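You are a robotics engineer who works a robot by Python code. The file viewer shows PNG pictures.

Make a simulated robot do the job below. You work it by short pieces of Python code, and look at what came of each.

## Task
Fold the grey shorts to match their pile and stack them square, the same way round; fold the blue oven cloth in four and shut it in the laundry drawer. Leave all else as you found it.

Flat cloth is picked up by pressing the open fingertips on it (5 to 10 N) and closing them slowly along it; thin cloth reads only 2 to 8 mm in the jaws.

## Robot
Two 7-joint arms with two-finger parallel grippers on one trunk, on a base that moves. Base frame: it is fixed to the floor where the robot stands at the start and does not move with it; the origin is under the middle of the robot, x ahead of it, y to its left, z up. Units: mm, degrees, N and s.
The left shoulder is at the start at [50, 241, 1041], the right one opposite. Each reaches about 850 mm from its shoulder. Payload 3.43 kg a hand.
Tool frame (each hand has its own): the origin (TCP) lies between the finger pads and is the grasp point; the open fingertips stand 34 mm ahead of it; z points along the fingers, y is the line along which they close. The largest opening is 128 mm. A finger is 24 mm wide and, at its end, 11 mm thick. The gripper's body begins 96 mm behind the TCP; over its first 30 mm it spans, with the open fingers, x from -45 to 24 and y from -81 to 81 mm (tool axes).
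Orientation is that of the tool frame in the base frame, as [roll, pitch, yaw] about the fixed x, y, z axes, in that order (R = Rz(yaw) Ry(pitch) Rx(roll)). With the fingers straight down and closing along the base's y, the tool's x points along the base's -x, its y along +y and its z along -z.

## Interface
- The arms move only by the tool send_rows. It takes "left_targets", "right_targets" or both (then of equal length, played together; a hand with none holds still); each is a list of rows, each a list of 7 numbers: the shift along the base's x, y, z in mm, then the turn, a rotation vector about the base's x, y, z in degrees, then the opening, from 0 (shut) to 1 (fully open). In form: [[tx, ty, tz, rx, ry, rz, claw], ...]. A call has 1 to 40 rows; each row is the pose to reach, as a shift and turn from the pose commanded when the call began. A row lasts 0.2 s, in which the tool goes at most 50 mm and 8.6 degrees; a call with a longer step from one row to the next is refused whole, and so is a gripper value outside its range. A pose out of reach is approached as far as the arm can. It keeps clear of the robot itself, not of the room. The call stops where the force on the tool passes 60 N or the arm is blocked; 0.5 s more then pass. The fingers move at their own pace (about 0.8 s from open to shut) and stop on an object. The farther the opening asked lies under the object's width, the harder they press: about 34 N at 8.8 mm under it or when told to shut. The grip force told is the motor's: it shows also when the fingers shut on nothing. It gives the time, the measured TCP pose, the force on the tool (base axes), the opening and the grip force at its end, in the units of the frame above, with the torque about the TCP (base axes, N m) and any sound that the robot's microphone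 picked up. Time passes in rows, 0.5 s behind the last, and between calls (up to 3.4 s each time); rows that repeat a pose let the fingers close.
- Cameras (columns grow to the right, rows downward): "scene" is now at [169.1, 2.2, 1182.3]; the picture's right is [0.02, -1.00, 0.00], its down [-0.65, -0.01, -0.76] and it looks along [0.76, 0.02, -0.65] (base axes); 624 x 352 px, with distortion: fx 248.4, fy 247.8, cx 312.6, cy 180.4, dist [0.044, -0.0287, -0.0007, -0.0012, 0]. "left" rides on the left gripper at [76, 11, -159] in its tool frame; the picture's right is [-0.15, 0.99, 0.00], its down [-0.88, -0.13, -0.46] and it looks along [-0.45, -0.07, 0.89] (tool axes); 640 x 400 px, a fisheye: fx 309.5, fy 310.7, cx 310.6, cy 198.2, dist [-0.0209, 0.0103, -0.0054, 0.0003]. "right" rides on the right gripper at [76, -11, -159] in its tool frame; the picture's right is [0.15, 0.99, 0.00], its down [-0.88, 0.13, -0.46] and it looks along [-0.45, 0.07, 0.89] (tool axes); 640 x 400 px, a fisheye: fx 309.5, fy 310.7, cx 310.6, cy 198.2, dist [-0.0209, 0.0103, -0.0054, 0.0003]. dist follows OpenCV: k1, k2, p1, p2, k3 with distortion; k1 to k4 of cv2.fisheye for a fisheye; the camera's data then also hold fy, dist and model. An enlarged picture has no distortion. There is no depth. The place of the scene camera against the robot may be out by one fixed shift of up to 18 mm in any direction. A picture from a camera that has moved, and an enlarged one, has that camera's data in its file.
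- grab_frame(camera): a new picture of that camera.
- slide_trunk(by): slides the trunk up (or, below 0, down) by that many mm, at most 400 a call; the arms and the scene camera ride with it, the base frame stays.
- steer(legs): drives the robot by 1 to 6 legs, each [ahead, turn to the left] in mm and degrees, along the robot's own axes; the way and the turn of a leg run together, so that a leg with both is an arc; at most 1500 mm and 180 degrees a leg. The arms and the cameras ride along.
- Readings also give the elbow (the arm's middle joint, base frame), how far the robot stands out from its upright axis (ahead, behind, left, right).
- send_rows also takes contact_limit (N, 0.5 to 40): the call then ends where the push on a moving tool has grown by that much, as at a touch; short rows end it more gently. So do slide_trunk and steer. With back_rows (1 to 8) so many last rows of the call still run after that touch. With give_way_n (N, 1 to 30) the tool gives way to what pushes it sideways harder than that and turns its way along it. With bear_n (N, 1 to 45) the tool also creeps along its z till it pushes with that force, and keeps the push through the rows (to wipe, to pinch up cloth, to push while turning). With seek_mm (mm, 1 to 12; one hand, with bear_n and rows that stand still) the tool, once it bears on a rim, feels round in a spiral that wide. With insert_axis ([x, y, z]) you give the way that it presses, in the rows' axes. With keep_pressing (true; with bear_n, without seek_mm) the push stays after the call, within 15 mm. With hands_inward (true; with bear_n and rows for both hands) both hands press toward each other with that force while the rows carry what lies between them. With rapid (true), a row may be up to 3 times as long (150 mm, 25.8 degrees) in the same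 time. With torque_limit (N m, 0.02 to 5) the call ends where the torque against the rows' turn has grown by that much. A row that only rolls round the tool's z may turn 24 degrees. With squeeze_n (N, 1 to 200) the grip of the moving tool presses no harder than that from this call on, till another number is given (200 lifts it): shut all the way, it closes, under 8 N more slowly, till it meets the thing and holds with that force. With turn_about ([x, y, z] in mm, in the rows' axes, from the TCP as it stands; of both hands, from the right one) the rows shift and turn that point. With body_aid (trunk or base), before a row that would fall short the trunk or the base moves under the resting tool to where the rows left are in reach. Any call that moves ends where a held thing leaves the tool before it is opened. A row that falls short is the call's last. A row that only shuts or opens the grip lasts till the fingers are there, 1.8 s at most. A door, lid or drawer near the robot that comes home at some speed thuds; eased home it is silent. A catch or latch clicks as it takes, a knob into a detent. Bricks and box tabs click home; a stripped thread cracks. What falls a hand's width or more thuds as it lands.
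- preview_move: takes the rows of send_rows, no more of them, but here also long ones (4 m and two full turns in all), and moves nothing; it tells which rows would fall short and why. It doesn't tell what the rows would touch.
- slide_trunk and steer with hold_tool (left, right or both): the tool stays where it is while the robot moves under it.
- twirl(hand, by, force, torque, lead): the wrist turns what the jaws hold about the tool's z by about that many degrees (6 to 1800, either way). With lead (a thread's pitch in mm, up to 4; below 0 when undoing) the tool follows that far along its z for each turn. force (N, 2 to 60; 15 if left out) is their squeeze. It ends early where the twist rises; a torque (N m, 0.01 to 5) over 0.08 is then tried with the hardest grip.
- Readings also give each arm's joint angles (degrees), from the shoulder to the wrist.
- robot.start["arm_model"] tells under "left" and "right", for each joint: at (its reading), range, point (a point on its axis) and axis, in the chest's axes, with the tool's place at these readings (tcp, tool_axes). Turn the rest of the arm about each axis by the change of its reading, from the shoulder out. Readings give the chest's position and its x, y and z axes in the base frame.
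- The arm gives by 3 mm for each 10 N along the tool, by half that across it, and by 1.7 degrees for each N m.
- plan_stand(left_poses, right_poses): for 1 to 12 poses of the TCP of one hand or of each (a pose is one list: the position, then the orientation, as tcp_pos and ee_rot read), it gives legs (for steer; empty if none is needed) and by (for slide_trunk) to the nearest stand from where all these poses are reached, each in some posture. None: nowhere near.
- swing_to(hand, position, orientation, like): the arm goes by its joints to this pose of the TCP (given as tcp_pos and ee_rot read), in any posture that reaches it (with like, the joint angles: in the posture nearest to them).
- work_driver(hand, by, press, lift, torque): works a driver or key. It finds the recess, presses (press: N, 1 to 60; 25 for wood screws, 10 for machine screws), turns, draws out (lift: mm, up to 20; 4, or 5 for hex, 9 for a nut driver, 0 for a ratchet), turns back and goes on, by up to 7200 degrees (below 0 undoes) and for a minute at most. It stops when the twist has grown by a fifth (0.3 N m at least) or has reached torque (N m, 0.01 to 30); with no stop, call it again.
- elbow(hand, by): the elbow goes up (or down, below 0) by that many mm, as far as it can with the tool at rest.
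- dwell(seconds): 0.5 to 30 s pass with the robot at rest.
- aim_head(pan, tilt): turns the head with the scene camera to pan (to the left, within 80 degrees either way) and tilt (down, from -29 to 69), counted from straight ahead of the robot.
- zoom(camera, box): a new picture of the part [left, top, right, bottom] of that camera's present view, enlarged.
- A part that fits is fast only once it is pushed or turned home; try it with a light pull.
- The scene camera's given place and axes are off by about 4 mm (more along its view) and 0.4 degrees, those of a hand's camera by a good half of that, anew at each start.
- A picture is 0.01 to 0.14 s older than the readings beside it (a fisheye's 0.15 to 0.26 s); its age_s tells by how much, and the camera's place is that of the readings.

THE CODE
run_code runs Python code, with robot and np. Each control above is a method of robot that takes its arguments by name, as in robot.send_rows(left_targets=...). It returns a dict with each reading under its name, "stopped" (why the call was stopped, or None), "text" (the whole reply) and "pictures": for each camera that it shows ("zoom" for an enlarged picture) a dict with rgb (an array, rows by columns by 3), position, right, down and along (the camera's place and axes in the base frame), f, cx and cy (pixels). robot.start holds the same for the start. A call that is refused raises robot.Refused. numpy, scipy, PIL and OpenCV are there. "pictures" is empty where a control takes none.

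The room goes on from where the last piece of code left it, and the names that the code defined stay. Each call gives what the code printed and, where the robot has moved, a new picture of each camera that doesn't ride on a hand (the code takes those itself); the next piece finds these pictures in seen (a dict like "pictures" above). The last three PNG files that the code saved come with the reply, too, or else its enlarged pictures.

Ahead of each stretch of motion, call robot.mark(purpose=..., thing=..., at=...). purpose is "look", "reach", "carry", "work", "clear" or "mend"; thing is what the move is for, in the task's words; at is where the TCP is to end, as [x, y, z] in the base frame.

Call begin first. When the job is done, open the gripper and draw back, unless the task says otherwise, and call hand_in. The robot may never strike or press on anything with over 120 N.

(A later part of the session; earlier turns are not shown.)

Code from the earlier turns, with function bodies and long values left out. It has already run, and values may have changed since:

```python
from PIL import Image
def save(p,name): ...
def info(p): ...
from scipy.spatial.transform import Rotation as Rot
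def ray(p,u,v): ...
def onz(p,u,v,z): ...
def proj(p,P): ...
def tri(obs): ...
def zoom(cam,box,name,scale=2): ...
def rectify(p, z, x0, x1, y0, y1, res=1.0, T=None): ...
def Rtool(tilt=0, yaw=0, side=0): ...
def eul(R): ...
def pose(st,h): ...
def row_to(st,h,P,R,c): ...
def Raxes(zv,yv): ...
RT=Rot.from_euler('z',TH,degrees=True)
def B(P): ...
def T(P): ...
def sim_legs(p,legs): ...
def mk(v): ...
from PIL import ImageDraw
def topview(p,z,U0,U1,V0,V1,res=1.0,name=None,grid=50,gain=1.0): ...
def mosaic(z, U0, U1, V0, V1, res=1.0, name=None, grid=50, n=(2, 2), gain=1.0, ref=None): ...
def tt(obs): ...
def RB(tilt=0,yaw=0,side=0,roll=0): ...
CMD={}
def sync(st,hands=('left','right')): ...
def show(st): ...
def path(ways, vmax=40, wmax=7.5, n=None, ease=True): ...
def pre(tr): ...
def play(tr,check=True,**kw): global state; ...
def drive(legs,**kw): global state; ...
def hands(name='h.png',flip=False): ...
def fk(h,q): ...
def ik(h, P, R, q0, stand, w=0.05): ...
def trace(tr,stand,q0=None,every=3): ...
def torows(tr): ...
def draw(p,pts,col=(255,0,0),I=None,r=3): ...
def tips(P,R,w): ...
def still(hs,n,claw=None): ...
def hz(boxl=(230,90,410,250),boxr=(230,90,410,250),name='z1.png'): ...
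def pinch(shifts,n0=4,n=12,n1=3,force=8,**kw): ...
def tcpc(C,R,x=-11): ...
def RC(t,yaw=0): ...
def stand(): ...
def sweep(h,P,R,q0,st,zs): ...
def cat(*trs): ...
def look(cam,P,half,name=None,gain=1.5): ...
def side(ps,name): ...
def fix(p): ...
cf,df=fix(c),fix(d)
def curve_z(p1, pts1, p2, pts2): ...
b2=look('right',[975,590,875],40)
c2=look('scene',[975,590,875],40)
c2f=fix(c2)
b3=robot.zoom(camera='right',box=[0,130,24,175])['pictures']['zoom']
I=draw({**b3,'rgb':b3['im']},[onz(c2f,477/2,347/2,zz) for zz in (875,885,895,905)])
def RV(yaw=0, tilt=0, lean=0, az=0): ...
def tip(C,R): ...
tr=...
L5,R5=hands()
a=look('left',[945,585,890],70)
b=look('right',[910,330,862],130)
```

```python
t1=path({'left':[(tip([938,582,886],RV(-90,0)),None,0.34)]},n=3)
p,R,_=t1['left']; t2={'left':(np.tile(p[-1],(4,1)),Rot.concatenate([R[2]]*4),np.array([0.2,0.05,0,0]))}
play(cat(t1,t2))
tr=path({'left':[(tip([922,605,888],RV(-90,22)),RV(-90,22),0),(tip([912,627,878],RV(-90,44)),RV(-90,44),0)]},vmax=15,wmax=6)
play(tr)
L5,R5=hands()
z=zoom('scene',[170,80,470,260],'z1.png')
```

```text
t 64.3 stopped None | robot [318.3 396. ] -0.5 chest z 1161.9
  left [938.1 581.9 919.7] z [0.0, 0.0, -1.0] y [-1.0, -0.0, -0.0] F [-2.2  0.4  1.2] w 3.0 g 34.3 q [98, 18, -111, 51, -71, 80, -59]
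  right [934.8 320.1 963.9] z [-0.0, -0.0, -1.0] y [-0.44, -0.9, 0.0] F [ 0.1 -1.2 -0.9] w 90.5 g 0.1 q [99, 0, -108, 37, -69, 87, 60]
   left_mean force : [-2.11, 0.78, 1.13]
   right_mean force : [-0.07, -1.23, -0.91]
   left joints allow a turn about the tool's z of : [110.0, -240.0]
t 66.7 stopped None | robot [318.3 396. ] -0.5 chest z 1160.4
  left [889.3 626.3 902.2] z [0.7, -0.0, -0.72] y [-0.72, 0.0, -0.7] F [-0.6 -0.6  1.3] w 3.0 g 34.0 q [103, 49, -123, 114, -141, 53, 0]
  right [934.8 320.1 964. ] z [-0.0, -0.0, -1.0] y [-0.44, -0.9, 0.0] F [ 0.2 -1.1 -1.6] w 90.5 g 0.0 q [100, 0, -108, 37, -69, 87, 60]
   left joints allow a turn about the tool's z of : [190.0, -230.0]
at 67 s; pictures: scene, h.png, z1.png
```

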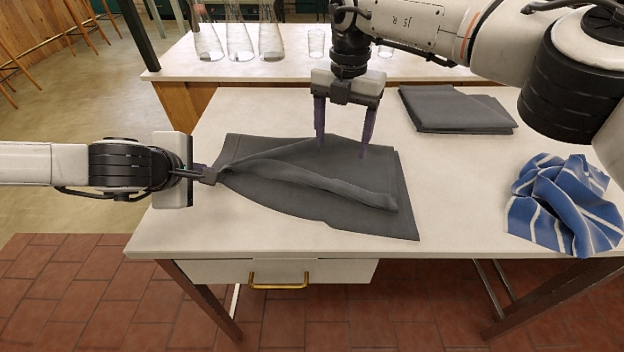

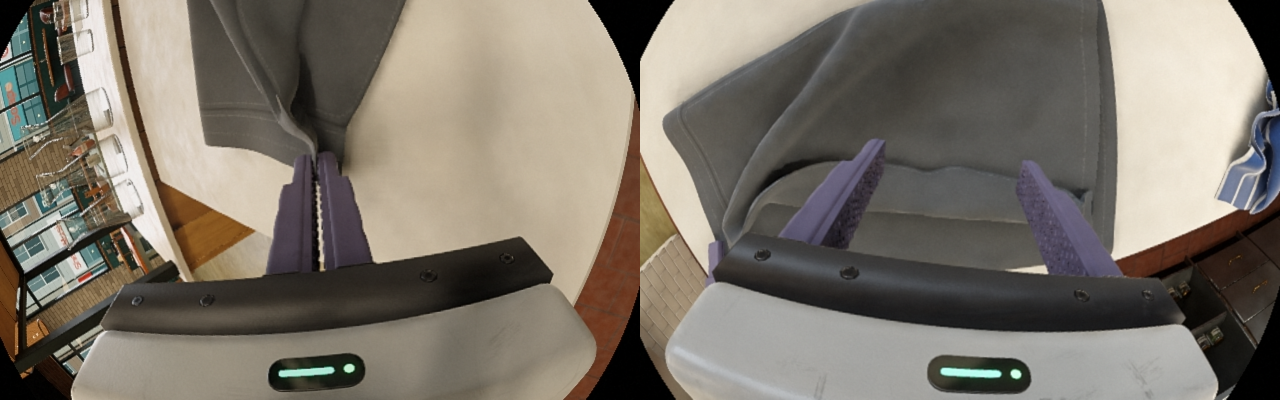

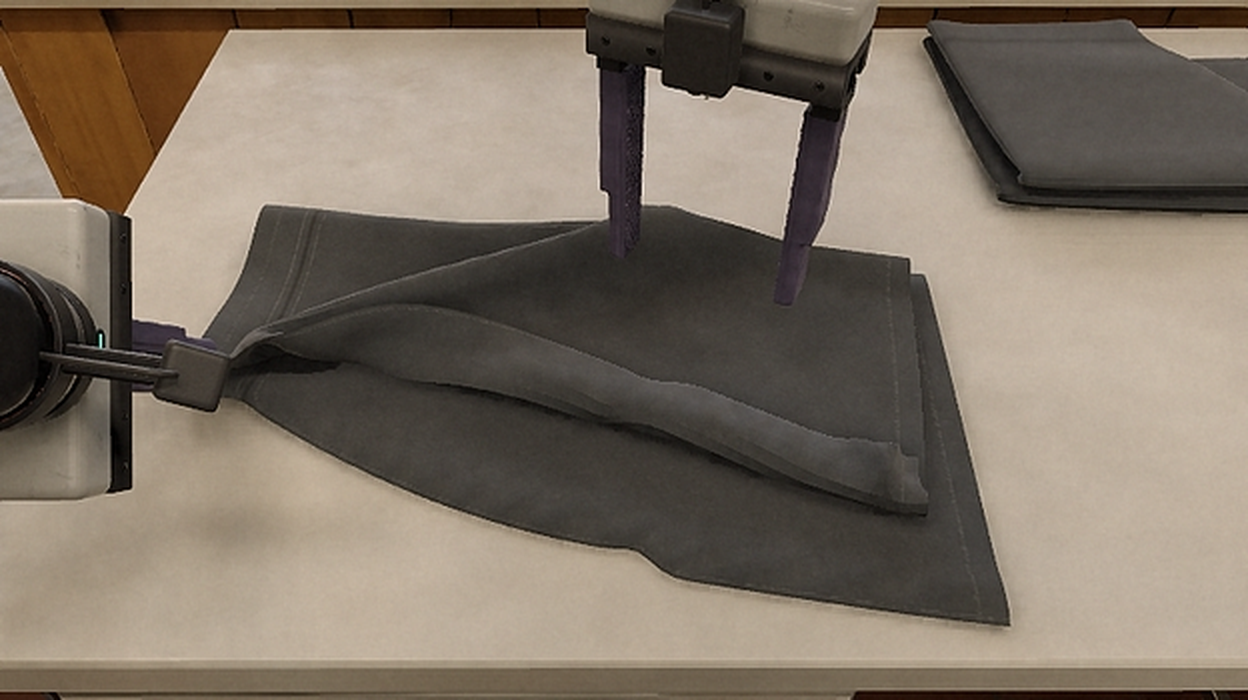

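```python
topview(R5,860,720,1150,120,700,0.5,'top.png',gain=1.3)
print([T(onz(R5,u-640,v,860)).round() for u,v in [(770,183),(800,166),(830,161),(880,165),(925,173),(950,167),(1010,177)]])
```

```text
[array([956., 513., 860.]), array([960., 468., 860.]), array([953., 434., 860.]), array([933., 388., 860.]), array([912., 351., 860.]), array([911., 327., 860.]), array([885., 277., 860.])]
at 67 s; pictures: top.png
```

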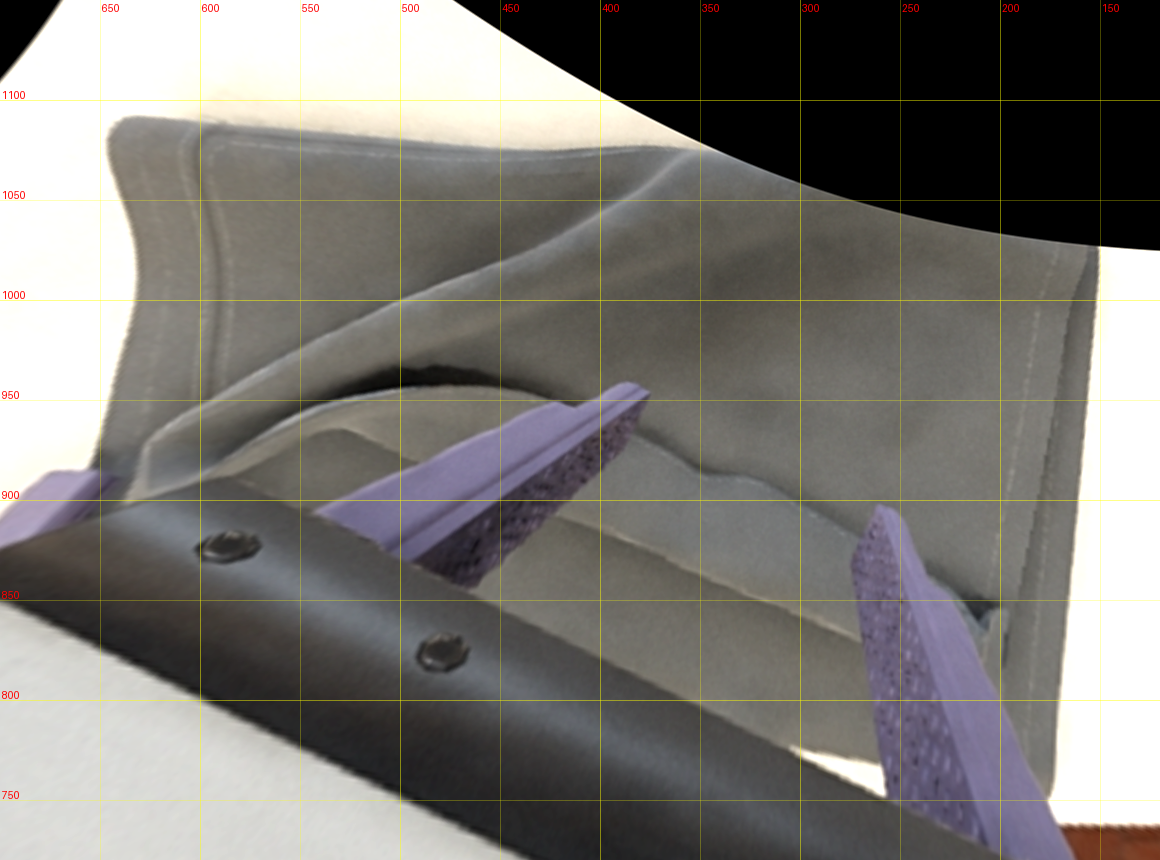

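```python
Rr=RV(-22,0)
play(path({'right':[(tip([958,385,885],Rr),Rr,0.68),(tip([960,392,857.5],Rr),Rr,0.68)]},vmax=25))
a=look('left',[930,430,865],120); b=look('right',[930,400,862],150); side([a,b],'z1.png')
```

```text
NOT RUN: right hand would fall short: row 3, 4, 5, 6, 7 (row 3: the arm is stretched; short by 10.0 mm and 0.0 degrees; no clear posture reaches the last pose from here; it does with the base 100.0 mm ahead and 0.0 to the left; it does with the tool turned by [25.0, -17.0, 0.0] degrees about the base axes; with body_aid the robot looks for a place from which the rows are in reach)
Traceback (most recent call last):
  File "code47", line 3, in <module>
    play(path({'right':[(tip([958,385,885],Rr),Rr,0.68),(tip([960,392,857.5],Rr),Rr,0.68)]},vmax=25))
    ~~~~^^^^^^^^^^^^^^^^^^^^^^^^^^^^^^^^^^^^^^^^^^^^^^^^^^^^^^^^^^^^^^^^^^^^^^^^^^^^^^^^^^^^^^^^^^^^^
  File "code16", line 59, in play
    if not t.startswith('every row'): print('NOT RUN:',t); raise RuntimeError('reach')
                                                           ^^^^^^^^^^^^^^^^^^^^^^^^^^^
RuntimeError: reach
at 67 s; pictures: scene
```

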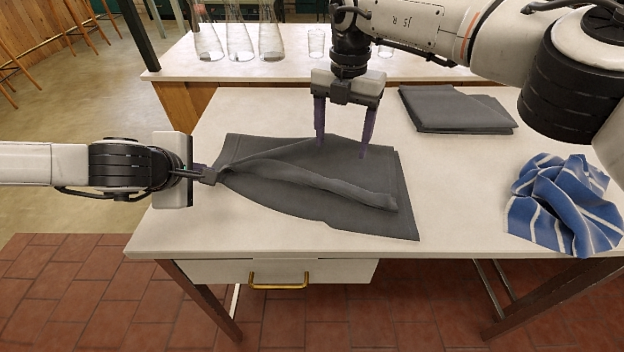

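```python
Rr=RV(0,12,0,-22)
play(path({'right':[(tcpc([948,388,885],Rr),Rr,0.68),(tcpc([950,396,857.5],Rr),Rr,0.68)]},vmax=25))
a=look('left',[930,430,865],120); b=look('right',[930,400,862],150); side([a,b],'z1.png')
```

```text
t 69.0 stopped None | robot [318.3 396. ] -0.5 chest z 1160.4
  left [889.4 627.2 902.1] z [0.69, -0.0, -0.72] y [-0.72, 0.0, -0.69] F [-0.9 -0.8  0.8] w 3.0 g 34.0 q [103, 49, -123, 114, -141, 53, 0]
  right [953.5 394.7 892.5] z [0.19, -0.08, -0.98] y [-0.37, -0.93, 0.0] F [ 0.5  1.2 -1.3] w 84.5 g 0.4 q [92, -12, -113, 30, -78, 75, 64]
   right joints allow a turn about the tool's z of : [110.0, -230.0]
at 69 s; pictures: scene, z1.png
```

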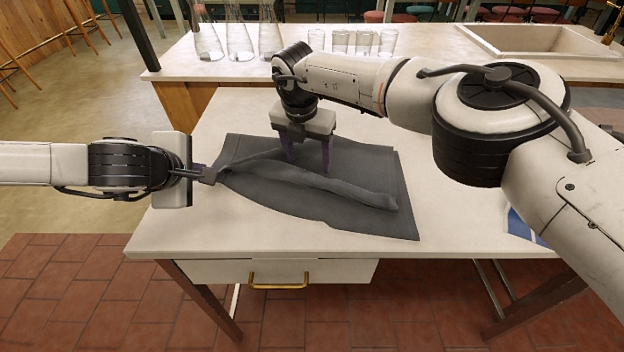

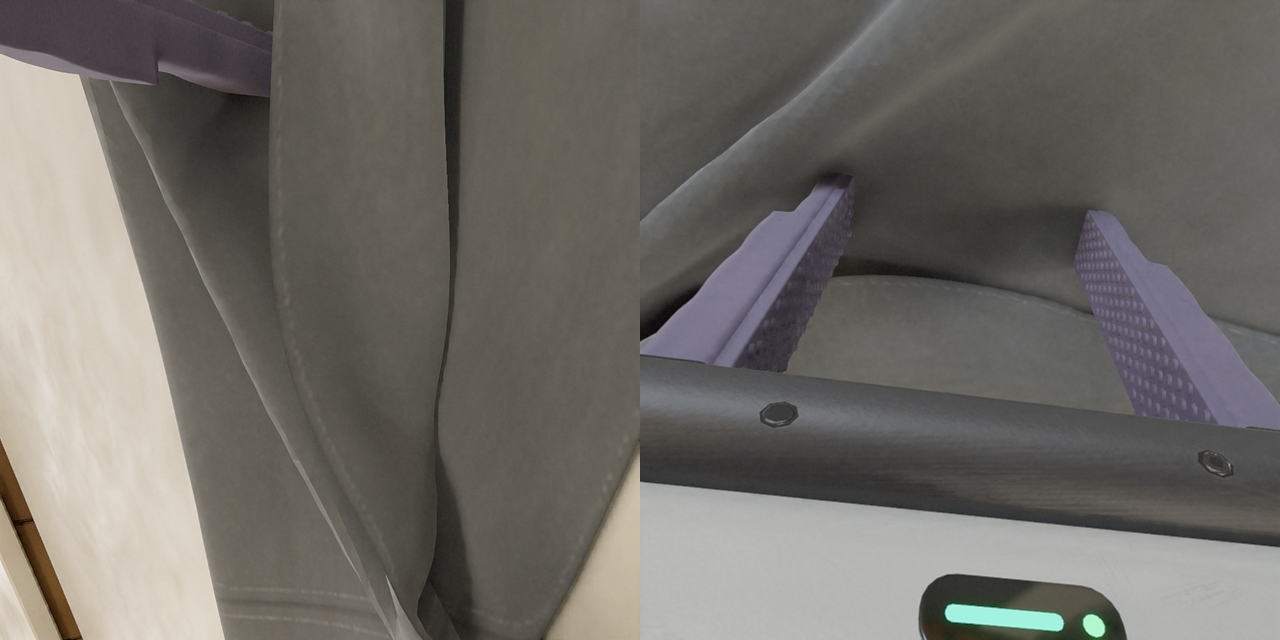

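```python
Rr=RV(0,0,0,-22)
play(path({'right':[(tcpc([880,424,857.5],Rr),Rr,0.68)]},vmax=12))
a=look('left',[900,450,865],120); b=look('right',[890,420,862],170); side([a,b],'z1.png')
z=zoom('scene',[170,100,470,270],'z2.png')
```

```text
t 71.1 stopped None | robot [318.3 396. ] -0.5 chest z 1160.4
  left [889.4 627.3 902.1] z [0.69, -0.0, -0.72] y [-0.72, 0.0, -0.69] F [-1.2 -0.1  0.6] w 3.0 g 34.3 q [103, 49, -123, 114, -141, 53, 0]
  right [890.  420.1 891.4] z [0.0, -0.0, -1.0] y [-0.37, -0.93, 0.0] F [ 0.4 -1.6 -0.8] w 86.5 g 0.1 q [93, -8, -109, 41, -72, 79, 69]
   right joints allow a turn about the tool's z of : [100.0, -240.0]
at 71 s; pictures: scene, z1.png, z2.png
```

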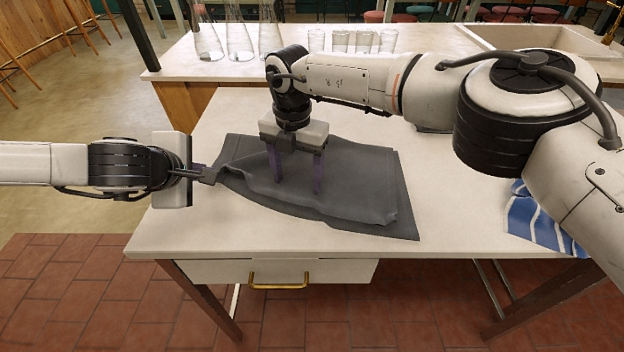

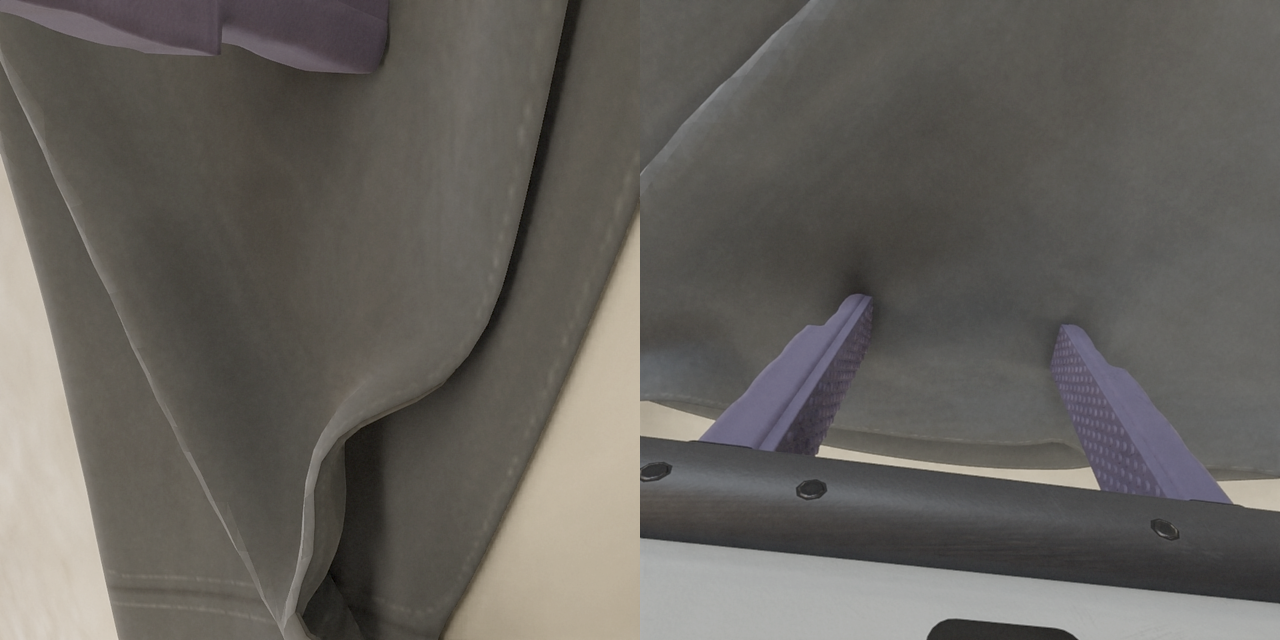

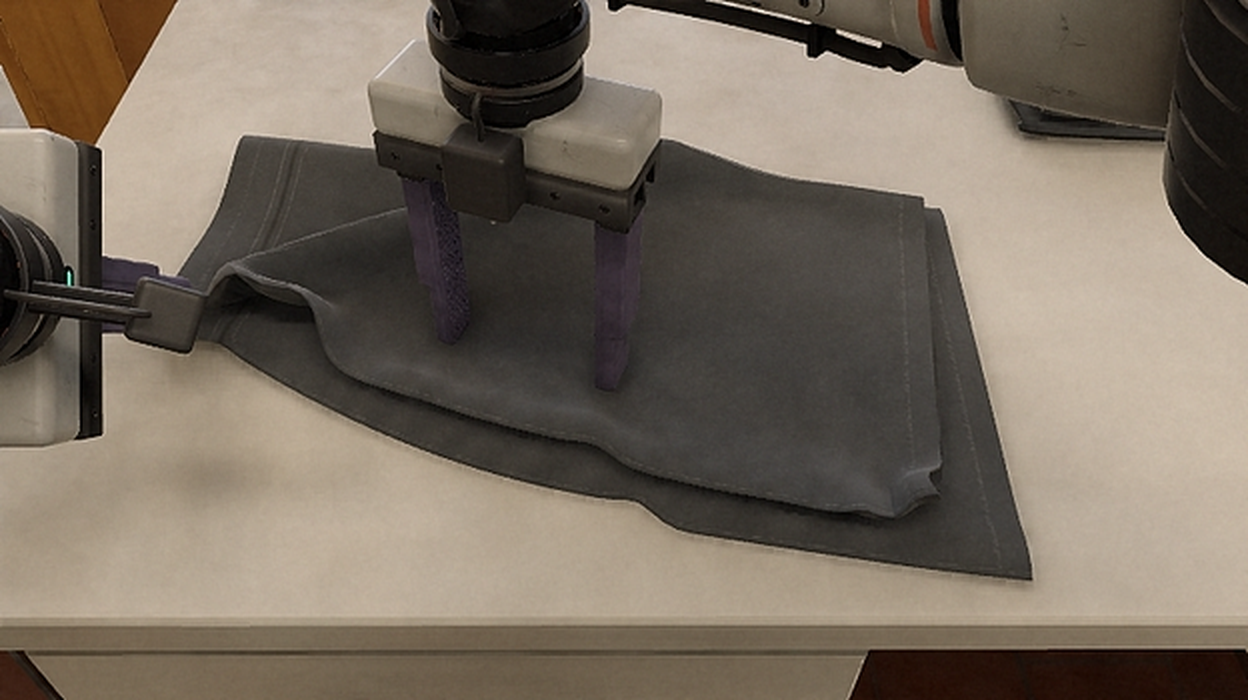

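```python
_mos=mosaic
def mosaic(z,U0,U1,V0,V1,res=1.0,name=None,grid=50,n=(2,2),gain=1.0,dV=-7):
    # as before, with the head camera's sideways bias taken out
    ref=robot.grab_frame(camera='scene')['pictures']['scene']
    Us=np.linspace(U1,U0,n[0]+1); Vs=np.linspace(V1,V0,n[1]+1)
    H=len(np.arange(U1,U0,-res)); W=len(np.arange(V1,V0,-res)); out=np.zeros((H,W,3),np.uint8)
    for i in range(n[0]):
        for j in range(n[1]):
            c=proj(ref,B([[u,v,z] for u in Us[i:i+2] for v in Vs[j:j+2]]))
            box=[max(0,c[:,0].min()-8),max(0,c[:,1].min()-8),min(623,c[:,0].max()+8),min(351,c[:,1].max()+8)]
            if box[2]-box[0]<8 or box[3]-box[1]<8: continue
            p=robot.zoom(camera='scene',box=[int(b) for b in box])['pictures']['zoom']
            p['position']=np.array(p['position'])+B([0,dV,0])
            im=rectify(p,z,U0,U1,V0,V1,res,T=B)
            r0,r1=int(round((U1-Us[i])/res)),int(round((U1-Us[i+1])/res)); c0,c1=int(round((V1-Vs[j])/res)),int(round((V1-Vs[j+1])/res))
            out[r0:r1,c0:c1]=im[r0:r1,c0:c1]
    out=(255*(out/255.)**(1/gain)).astype(np.uint8)
    I=Image.fromarray(out); d=ImageDraw.Draw(I,'RGBA')
    if grid:
        for u in range(int(np.ceil(U0/grid))*grid,int(U1),grid):
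            y=(U1-u)/res; d.line([(0,y),(I.width,y)],fill=(255,255,0,50 if u%100 else 100)); d.text((2,y-11),str(u),fill=(255,0,0,255))
        for v in range(int(np.ceil(V0/grid))*grid,int(V1),grid):
            x=(V1-v)/res; d.line([(x,0),(x,I.height)],fill=(255,255,0,50 if v%100 else 100)); d.text((x+2,2),str(v),fill=(255,0,0,255))
    if name: I.save(name)
    return I
mosaic(856,700,1150,100,720,0.5,'top.png',n=(2,3),gain=1.4)
c3=look('scene',[790,215,865],40); b3=look('right',[790,215,865],45); side([c3,b3],'z1.png')
L5,R5=hands()
```

```text
at 71 s; pictures: top.png, z1.png, h.png
```

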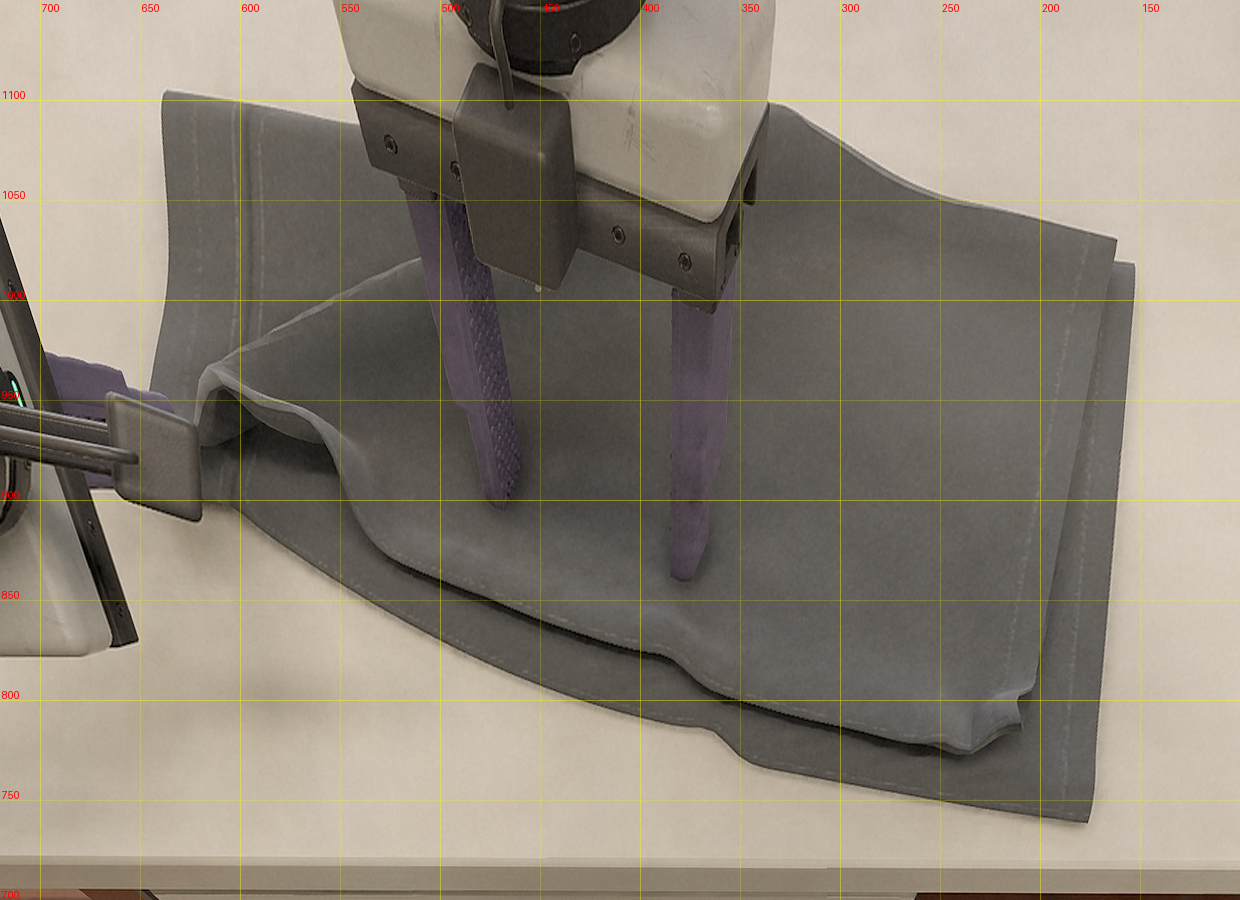

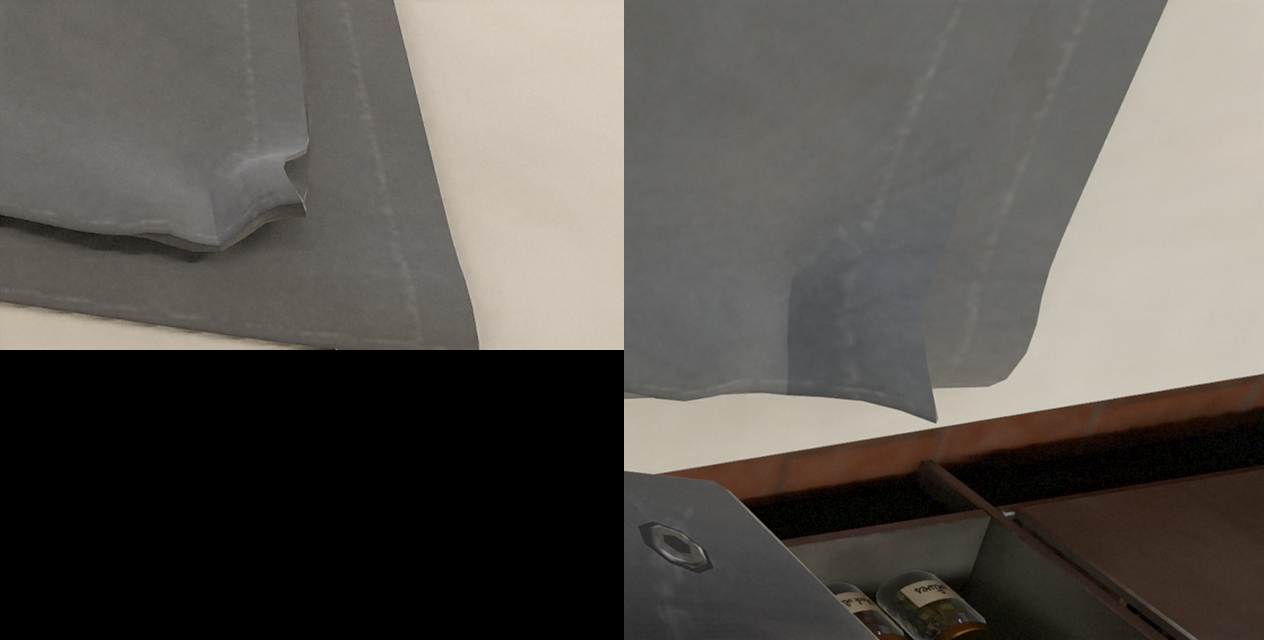

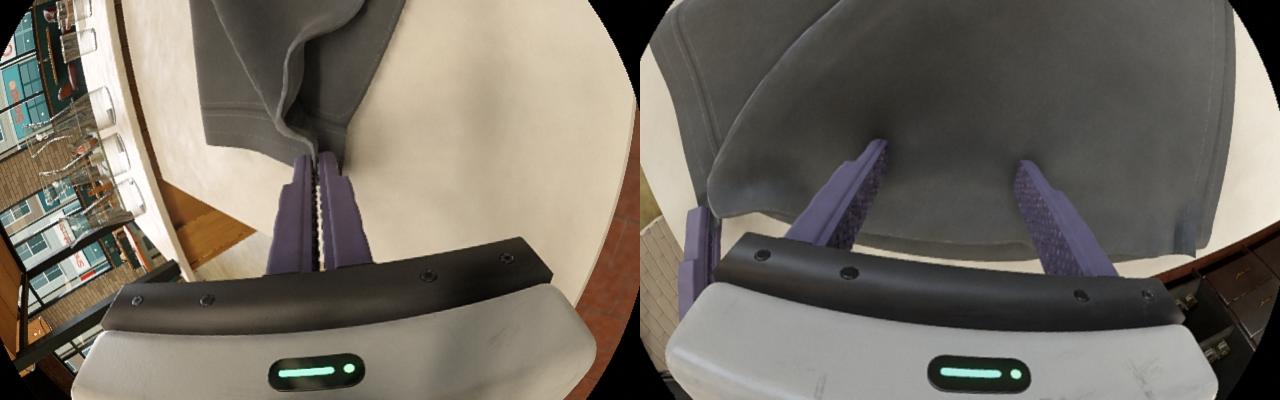

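```python
c3f=fix(c3)
print('tip',tt([(c3f,284,163),(b3,936-624,421)]),'alt',tt([(c3f,305,214),(b3,936-624,421)]))
print('kink',tt([(c3f,217,243),(b3,788-624,393)]))
print('hem bend',tt([(c3f,308,148),(b3,958-624,205)]))
```

```text
tip (array([777.1, 223.5, 890.2]), array([0.6, 0.6])) alt (array([768.2, 216.9, 882.1]), array([2.3, 2.3]))
kink (array([768.8, 236.4, 867.7]), array([1.9, 1.9]))
hem bend (array([807. , 200.4, 858.3]), array([2.9, 2.9]))
at 71 s; pictures: none, as the robot has not moved
```

```python
R1=RV(-90,0,0,45); R2=RV(-90,38,0,45)
t1=path({'right':[(tip([860,390,905],RV(-26)),RV(-26),0.55),(tip([785,235,915],R1),R1,0.32),(tip([779,219,866],R1),R1,0.3)]},vmax=35)
play(t1)
b=look('right',[779,219,875],70); c=look('scene',[779,219,875],52); side([b,c],'z1.png')
```

```text
t 74.1 stopped None | robot [318.3 396. ] -0.5 chest z 1161.6
  left [889.4 627.2 902.2] z [0.69, -0.0, -0.72] y [-0.72, 0.0, -0.69] F [-1.5  0.2  0.4] w 3.0 g 34.8 q [103, 49, -123, 114, -141, 53, 0]
  right [778.4 219.3 899.9] z [-0.0, 0.0, -1.0] y [-0.71, -0.71, -0.0] F [ 0.7  0.  -0.1] w 40.0 g 0.2 q [108, 36, -119, 102, -78, 69, 104]
   right joints allow a turn about the tool's z of : [70.0, -270.0]
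at 74 s; pictures: scene, z1.png
```

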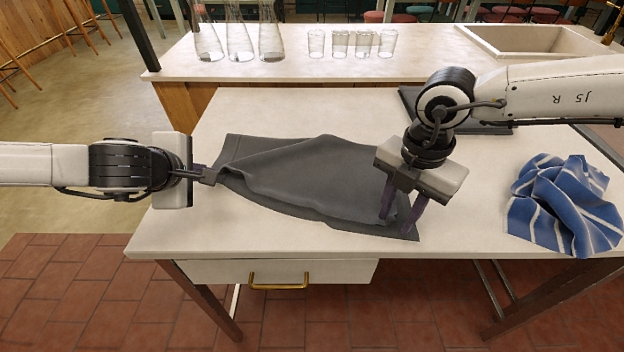

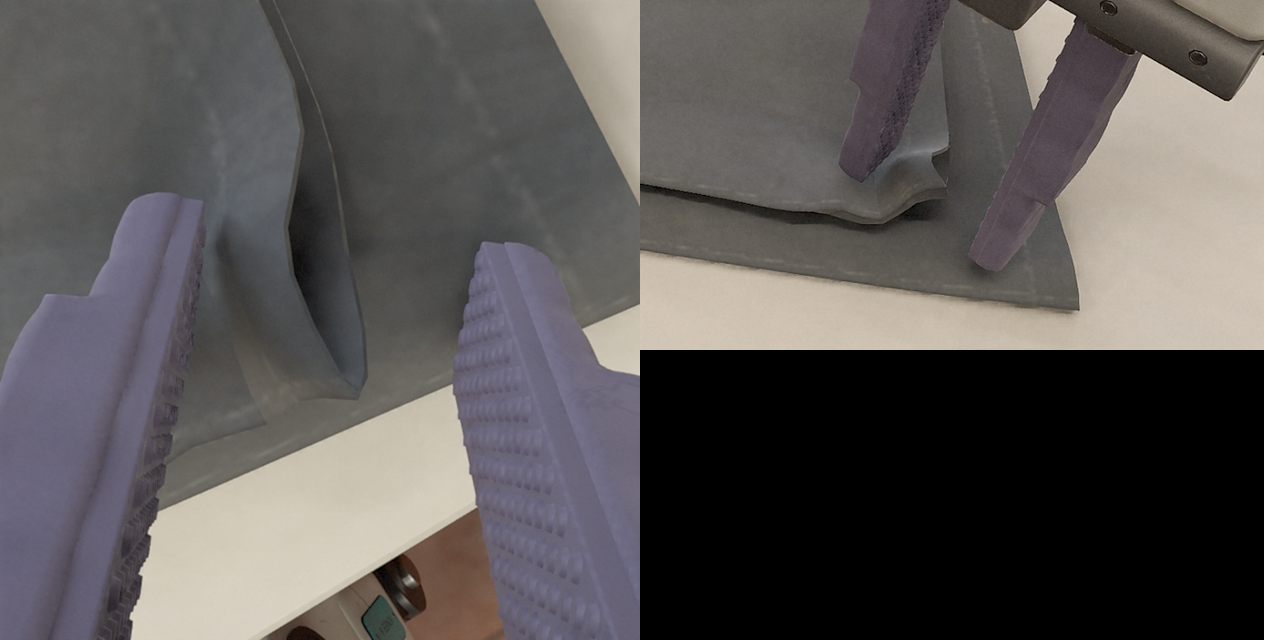

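```python
def shut(hs,vals=(0.5,0.15,0,0)):
    return {h:(np.tile(CMD[h][0],(len(vals),1)),Rot.concatenate([CMD[h][1]]*len(vals)),np.array(vals)*CMD[h][2]) for h in hs}
t1=shut(['right']); CMD['right'][2]=0
t2=path({'right':[(tip([768,207,876],RV(-90,18,0,45)),RV(-90,18,0,45),0),(tip([754,190,872],R2),R2,0)]},vmax=12,wmax=6)
play(cat(t1,t2))
mosaic(856,700,1150,100,720,0.5,'top.png',n=(2,3),gain=1.4)
L5,R5=hands()
```

```text
t 82.6 stopped None | robot [318.3 396. ] -0.5 chest z 1161.6
  left [889.5 627.3 902.1] z [0.69, -0.0, -0.72] y [-0.72, 0.0, -0.69] F [-1.8  0.2  0.2] w 3.0 g 34.0 q [103, 49, -123, 114, -141, 53, 0]
  right [738.4 175.2 898.9] z [0.44, 0.43, -0.79] y [-0.56, -0.56, -0.62] F [ 0.5 -0.7  0.1] w 2.8 g 7.9 q [104, 78, -123, 131, -109, 36, 103]
   right joints allow a turn about the tool's z of : [70.0, -280.0]
at 83 s; pictures: scene, top.png, h.png
```

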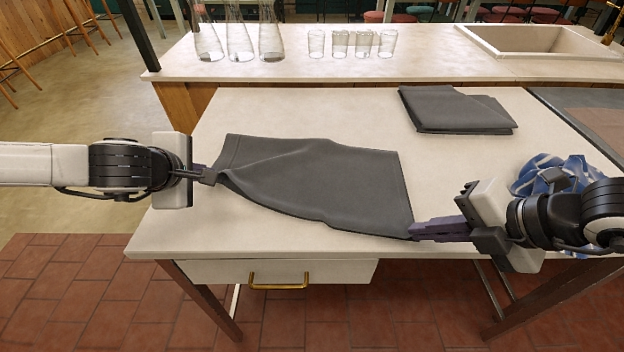

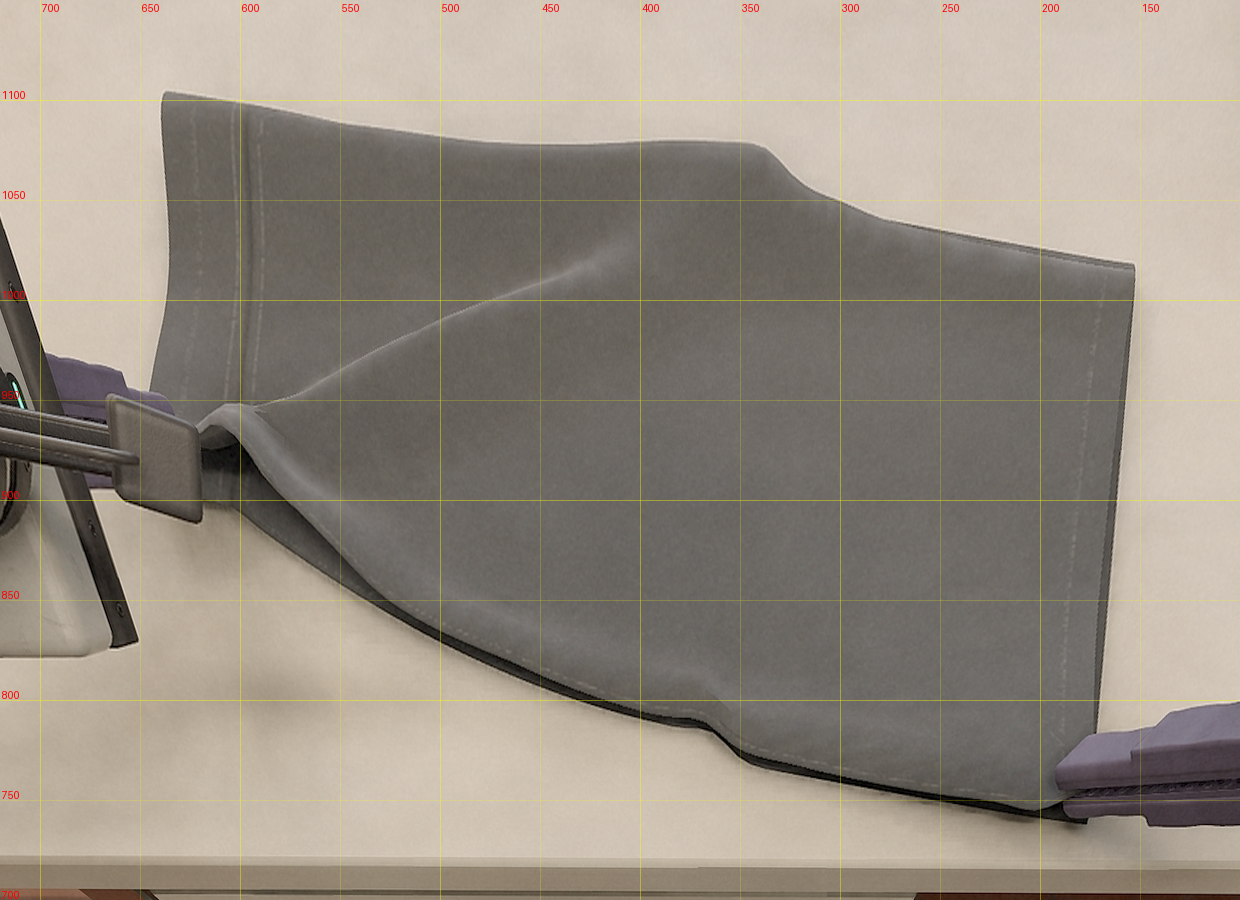

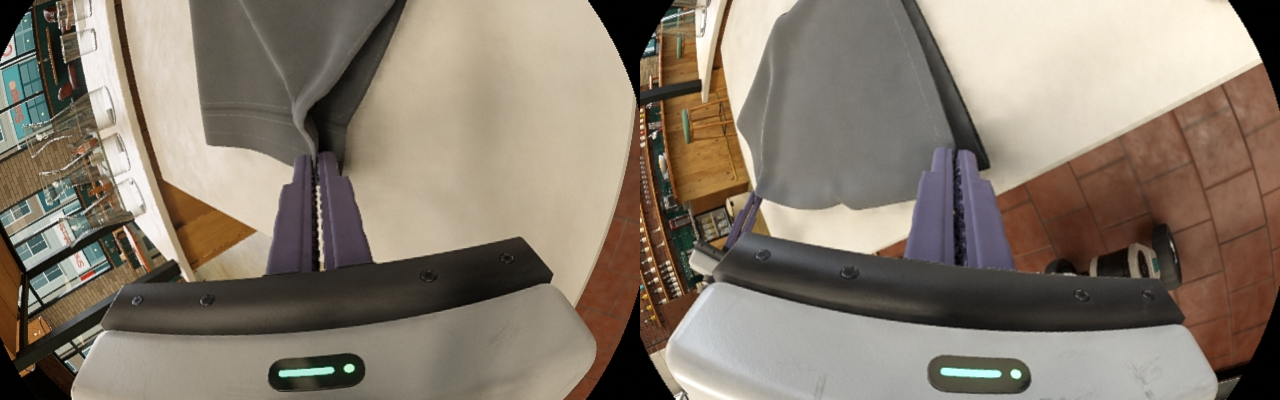

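```python
robot.mark(purpose='clear',thing='grey shorts',at=B([770,660,1010]).tolist())
p=T(CMD['left'][0]); t0=path({'left':[(p+[-8,2,-2],None,0)],'right':[(None,None,0)]},n=2)
keep={h:list(CMD[h]) for h in CMD}
for h in t0: CMD[h][0]=t0[h][0][-1]
t1=still(['left','right'],3,0.2)
for h in CMD: CMD[h][2]=0.2
t2=path({'left':[([850,632,935],RV(-85,42),0.25),([775,660,1015],RV(-20,10),0.5)],
         'right':[([715,150,935],RV(-85,36,0,45),0.25),([700,60,1050],RV(-10,12),0.5)]},vmax=35)
CMD.update(keep)
play(cat(t0,t1,t2))
mosaic(856,700,1150,100,720,0.5,'top.png',n=(2,3),gain=1.4)
z=zoom('scene',[170,100,470,270],'z2.png')
```

```text
t 86.8 stopped None | robot [318.3 396. ] -0.5 chest z 1160.9
  left [ 775.1  660.  1014.8] z [0.17, 0.0, -0.99] y [-0.33, -0.94, -0.06] F [-0.7  0.5 -0.7] w 63.0 g 0.0 q [119, 57, -109, 112, -81, 83, 33]
  right [ 699.4   60.2 1050.4] z [0.21, 0.0, -0.98] y [-0.17, -0.98, -0.04] F [-0.3  0.4 -2.1] w 63.0 g 0.0 q [124, 77, -102, 124, -80, 94, 56]
   left joints allow a turn about the tool's z of : [200.0, -140.0]
   right joints allow a turn about the tool's z of : [110.0, -230.0]
at 87 s; pictures: scene, top.png, z2.png
```

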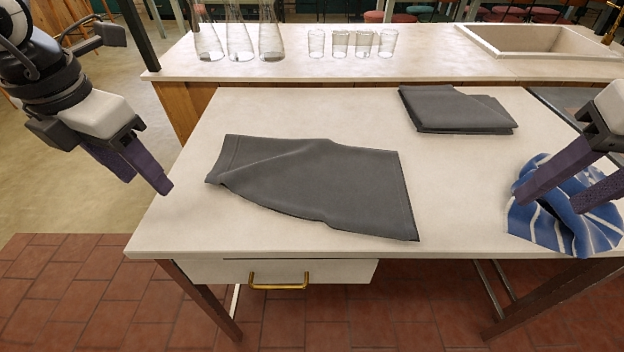

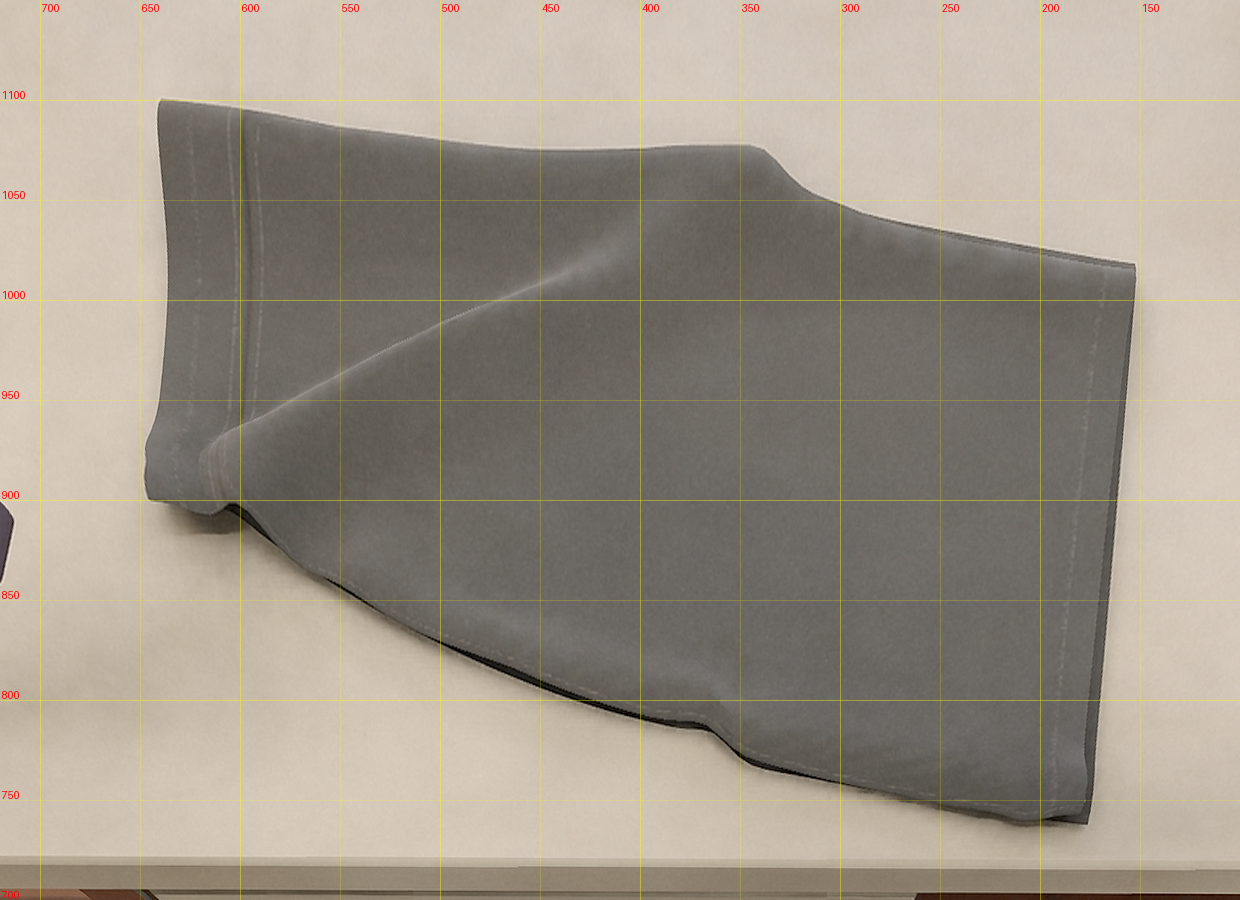

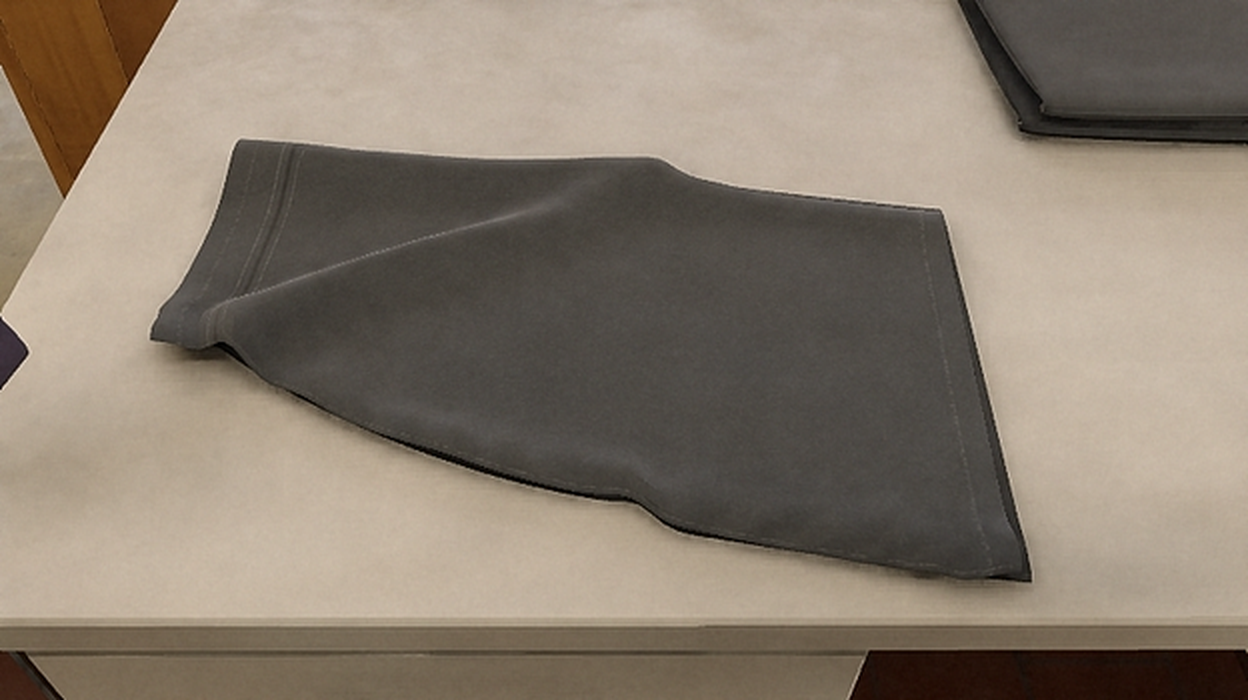

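```python
robot.mark(purpose='reach',thing='grey shorts, waistband',at=B([987,607,888]).tolist())
drive([[218,8]])
Rw=RV(0,0,-5,-5)
tr=path({'left':[([900,790,1050],RV(0,5),0.55),([850,830,1060],RV(0,0),0.55)],
         'right':[([960,430,1020],RV(0,5),0.56),(tip([987,605,900],Rw),Rw,0.56)]},vmax=42)
play(tr)
b=look('right',[987,620,858],130); c=look('scene',[987,620,860],70); side([b,c],'z1.png')
L5,R5=hands()
```

```text
t 88.8 stopped None | robot [533.7 407.4] 7.3 chest z 1160.8
  left [ 949.1  731.6 1014.6] z [0.17, 0.03, -0.98] y [-0.21, -0.98, -0.06] F [-0.5  0.5 -0.9] w 63.0 g 0.1 q [119, 57, -109, 112, -81, 83, 33]
  right [ 953.7  125.9 1049.9] z [0.21, 0.03, -0.98] y [-0.04, -1.0, -0.04] F [ 0.2 -0.6 -1.2] w 63.0 g 0.0 q [124, 77, -102, 124, -80, 94, 56]
NOT RUN: right hand would fall short: row 14, 15 (row 14: the arm would meet the robot's body; short by 11.0 mm and 0.0 degrees; no clear posture reaches the last pose from here; it does with the base 100.0 mm ahead and 0.0 to the left; it does with the tool turned by [14.0, -4.0, 0.0] degrees about the base axes; with body_aid the robot looks for a place from which the rows are in reach)
Traceback (most recent call last):
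  File "code55", line 7, in <module>
    play(tr)
    ~~~~^^^^
  File "code16", line 59, in play
    if not t.startswith('every row'): print('NOT RUN:',t); raise RuntimeError('reach')
                                                           ^^^^^^^^^^^^^^^^^^^^^^^^^^^
RuntimeError: reach
at 89 s; pictures: scene
```

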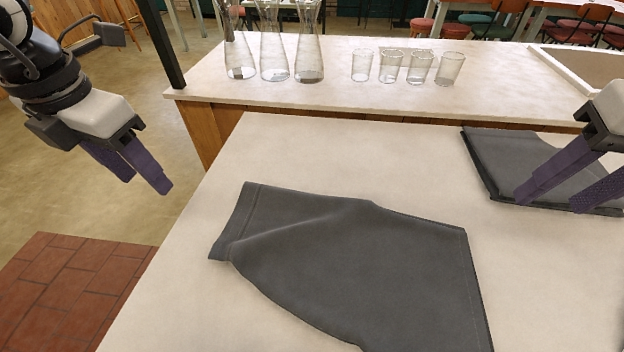

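```python
def virt(P,R,dh=0,dU=0,dV=0):
    # pose that, from the present stand, equals (P,R) from a stand shifted and turned
    s=stand(); o=np.array([s[0],s[1],0]); Rz=Rot.from_euler('z',-dh,degrees=True)
    return Rz.apply(np.array(P,float)-o-[dU,dV,0])+o, Rz*R
for dh in (4,7,10):
    P1,R1=virt([960,430,1020],RV(0,5),dh); P2,R2=virt(tip([987,605,900],Rw),Rw,dh); P3,R3=virt(tip([987,610,850],Rw),Rw,dh)
    pre(path({'right':[(P1,R1,0.56),(P2,R2,0.56),(P3,R3,0.56)]},vmax=42))
```

```text
15 rows: every row is in reach
14 rows: every row is in reach
14 rows: every row is in reach
at 89 s; pictures: scene
```

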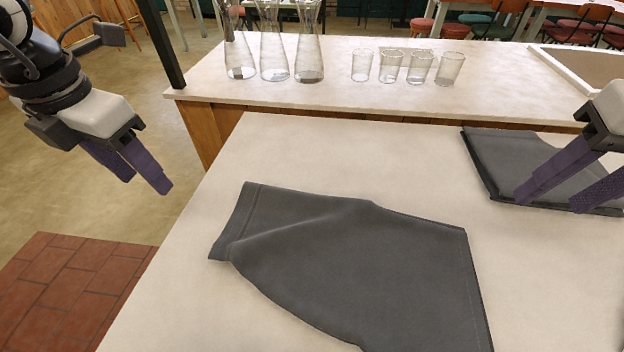

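```python
drive([[0,6]])
tr=path({'left':[([870,810,1050],RV(10,5),0.55),([820,850,1060],RV(15,0),0.55)],
         'right':[([975,430,1020],RV(0,5),0.56),(tip([987,605,900],Rw),Rw,0.56)]},vmax=42)
play(tr)
b=look('right',[987,620,858],130); c=look('scene',[987,620,860],70); side([b,c],'z1.png')
L5,R5=hands()
topview(R5,856,850,1130,480,720,0.4,'top.png',gain=1.3,grid=25)
```

```text
t 89.8 stopped None | robot [532.2 406.6] 13.2 chest z 1160.9
  left [ 912.7  772.9 1015.1] z [0.17, 0.04, -0.98] y [-0.1, -0.99, -0.06] F [-0.9  0.8 -0.5] w 63.0 g 0.0 q [119, 57, -109, 112, -81, 83, 33]
  right [ 980.8  171.3 1050.1] z [0.2, 0.05, -0.98] y [0.06, -1.0, -0.04] F [-0.1 -0.5 -1.5] w 63.0 g 0.2 q [124, 77, -102, 124, -80, 94, 56]
t 93.0 stopped None | robot [532.2 406.6] 13.2 chest z 1160.7
  left [ 819.6  849.9 1059.9] z [-0.0, -0.0, -1.0] y [0.26, -0.97, 0.0] F [-0.7  0.1 -1.2] w 70.0 g 0.1 q [126, 72, -107, 111, -73, 103, 40]
  right [986.5 608.  933.8] z [-0.01, -0.09, -1.0] y [-0.09, -0.99, 0.09] F [-0.8 -0.2 -2. ] w 72.0 g 0.0 q [99, -13, -104, 52, -73, 87, 82]
   left joints allow a turn about the tool's z of : [210.0, -130.0]
   right joints allow a turn about the tool's z of : [90.0, -250.0]
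at 93 s; pictures: scene, z1.png, h.png, top.png
```

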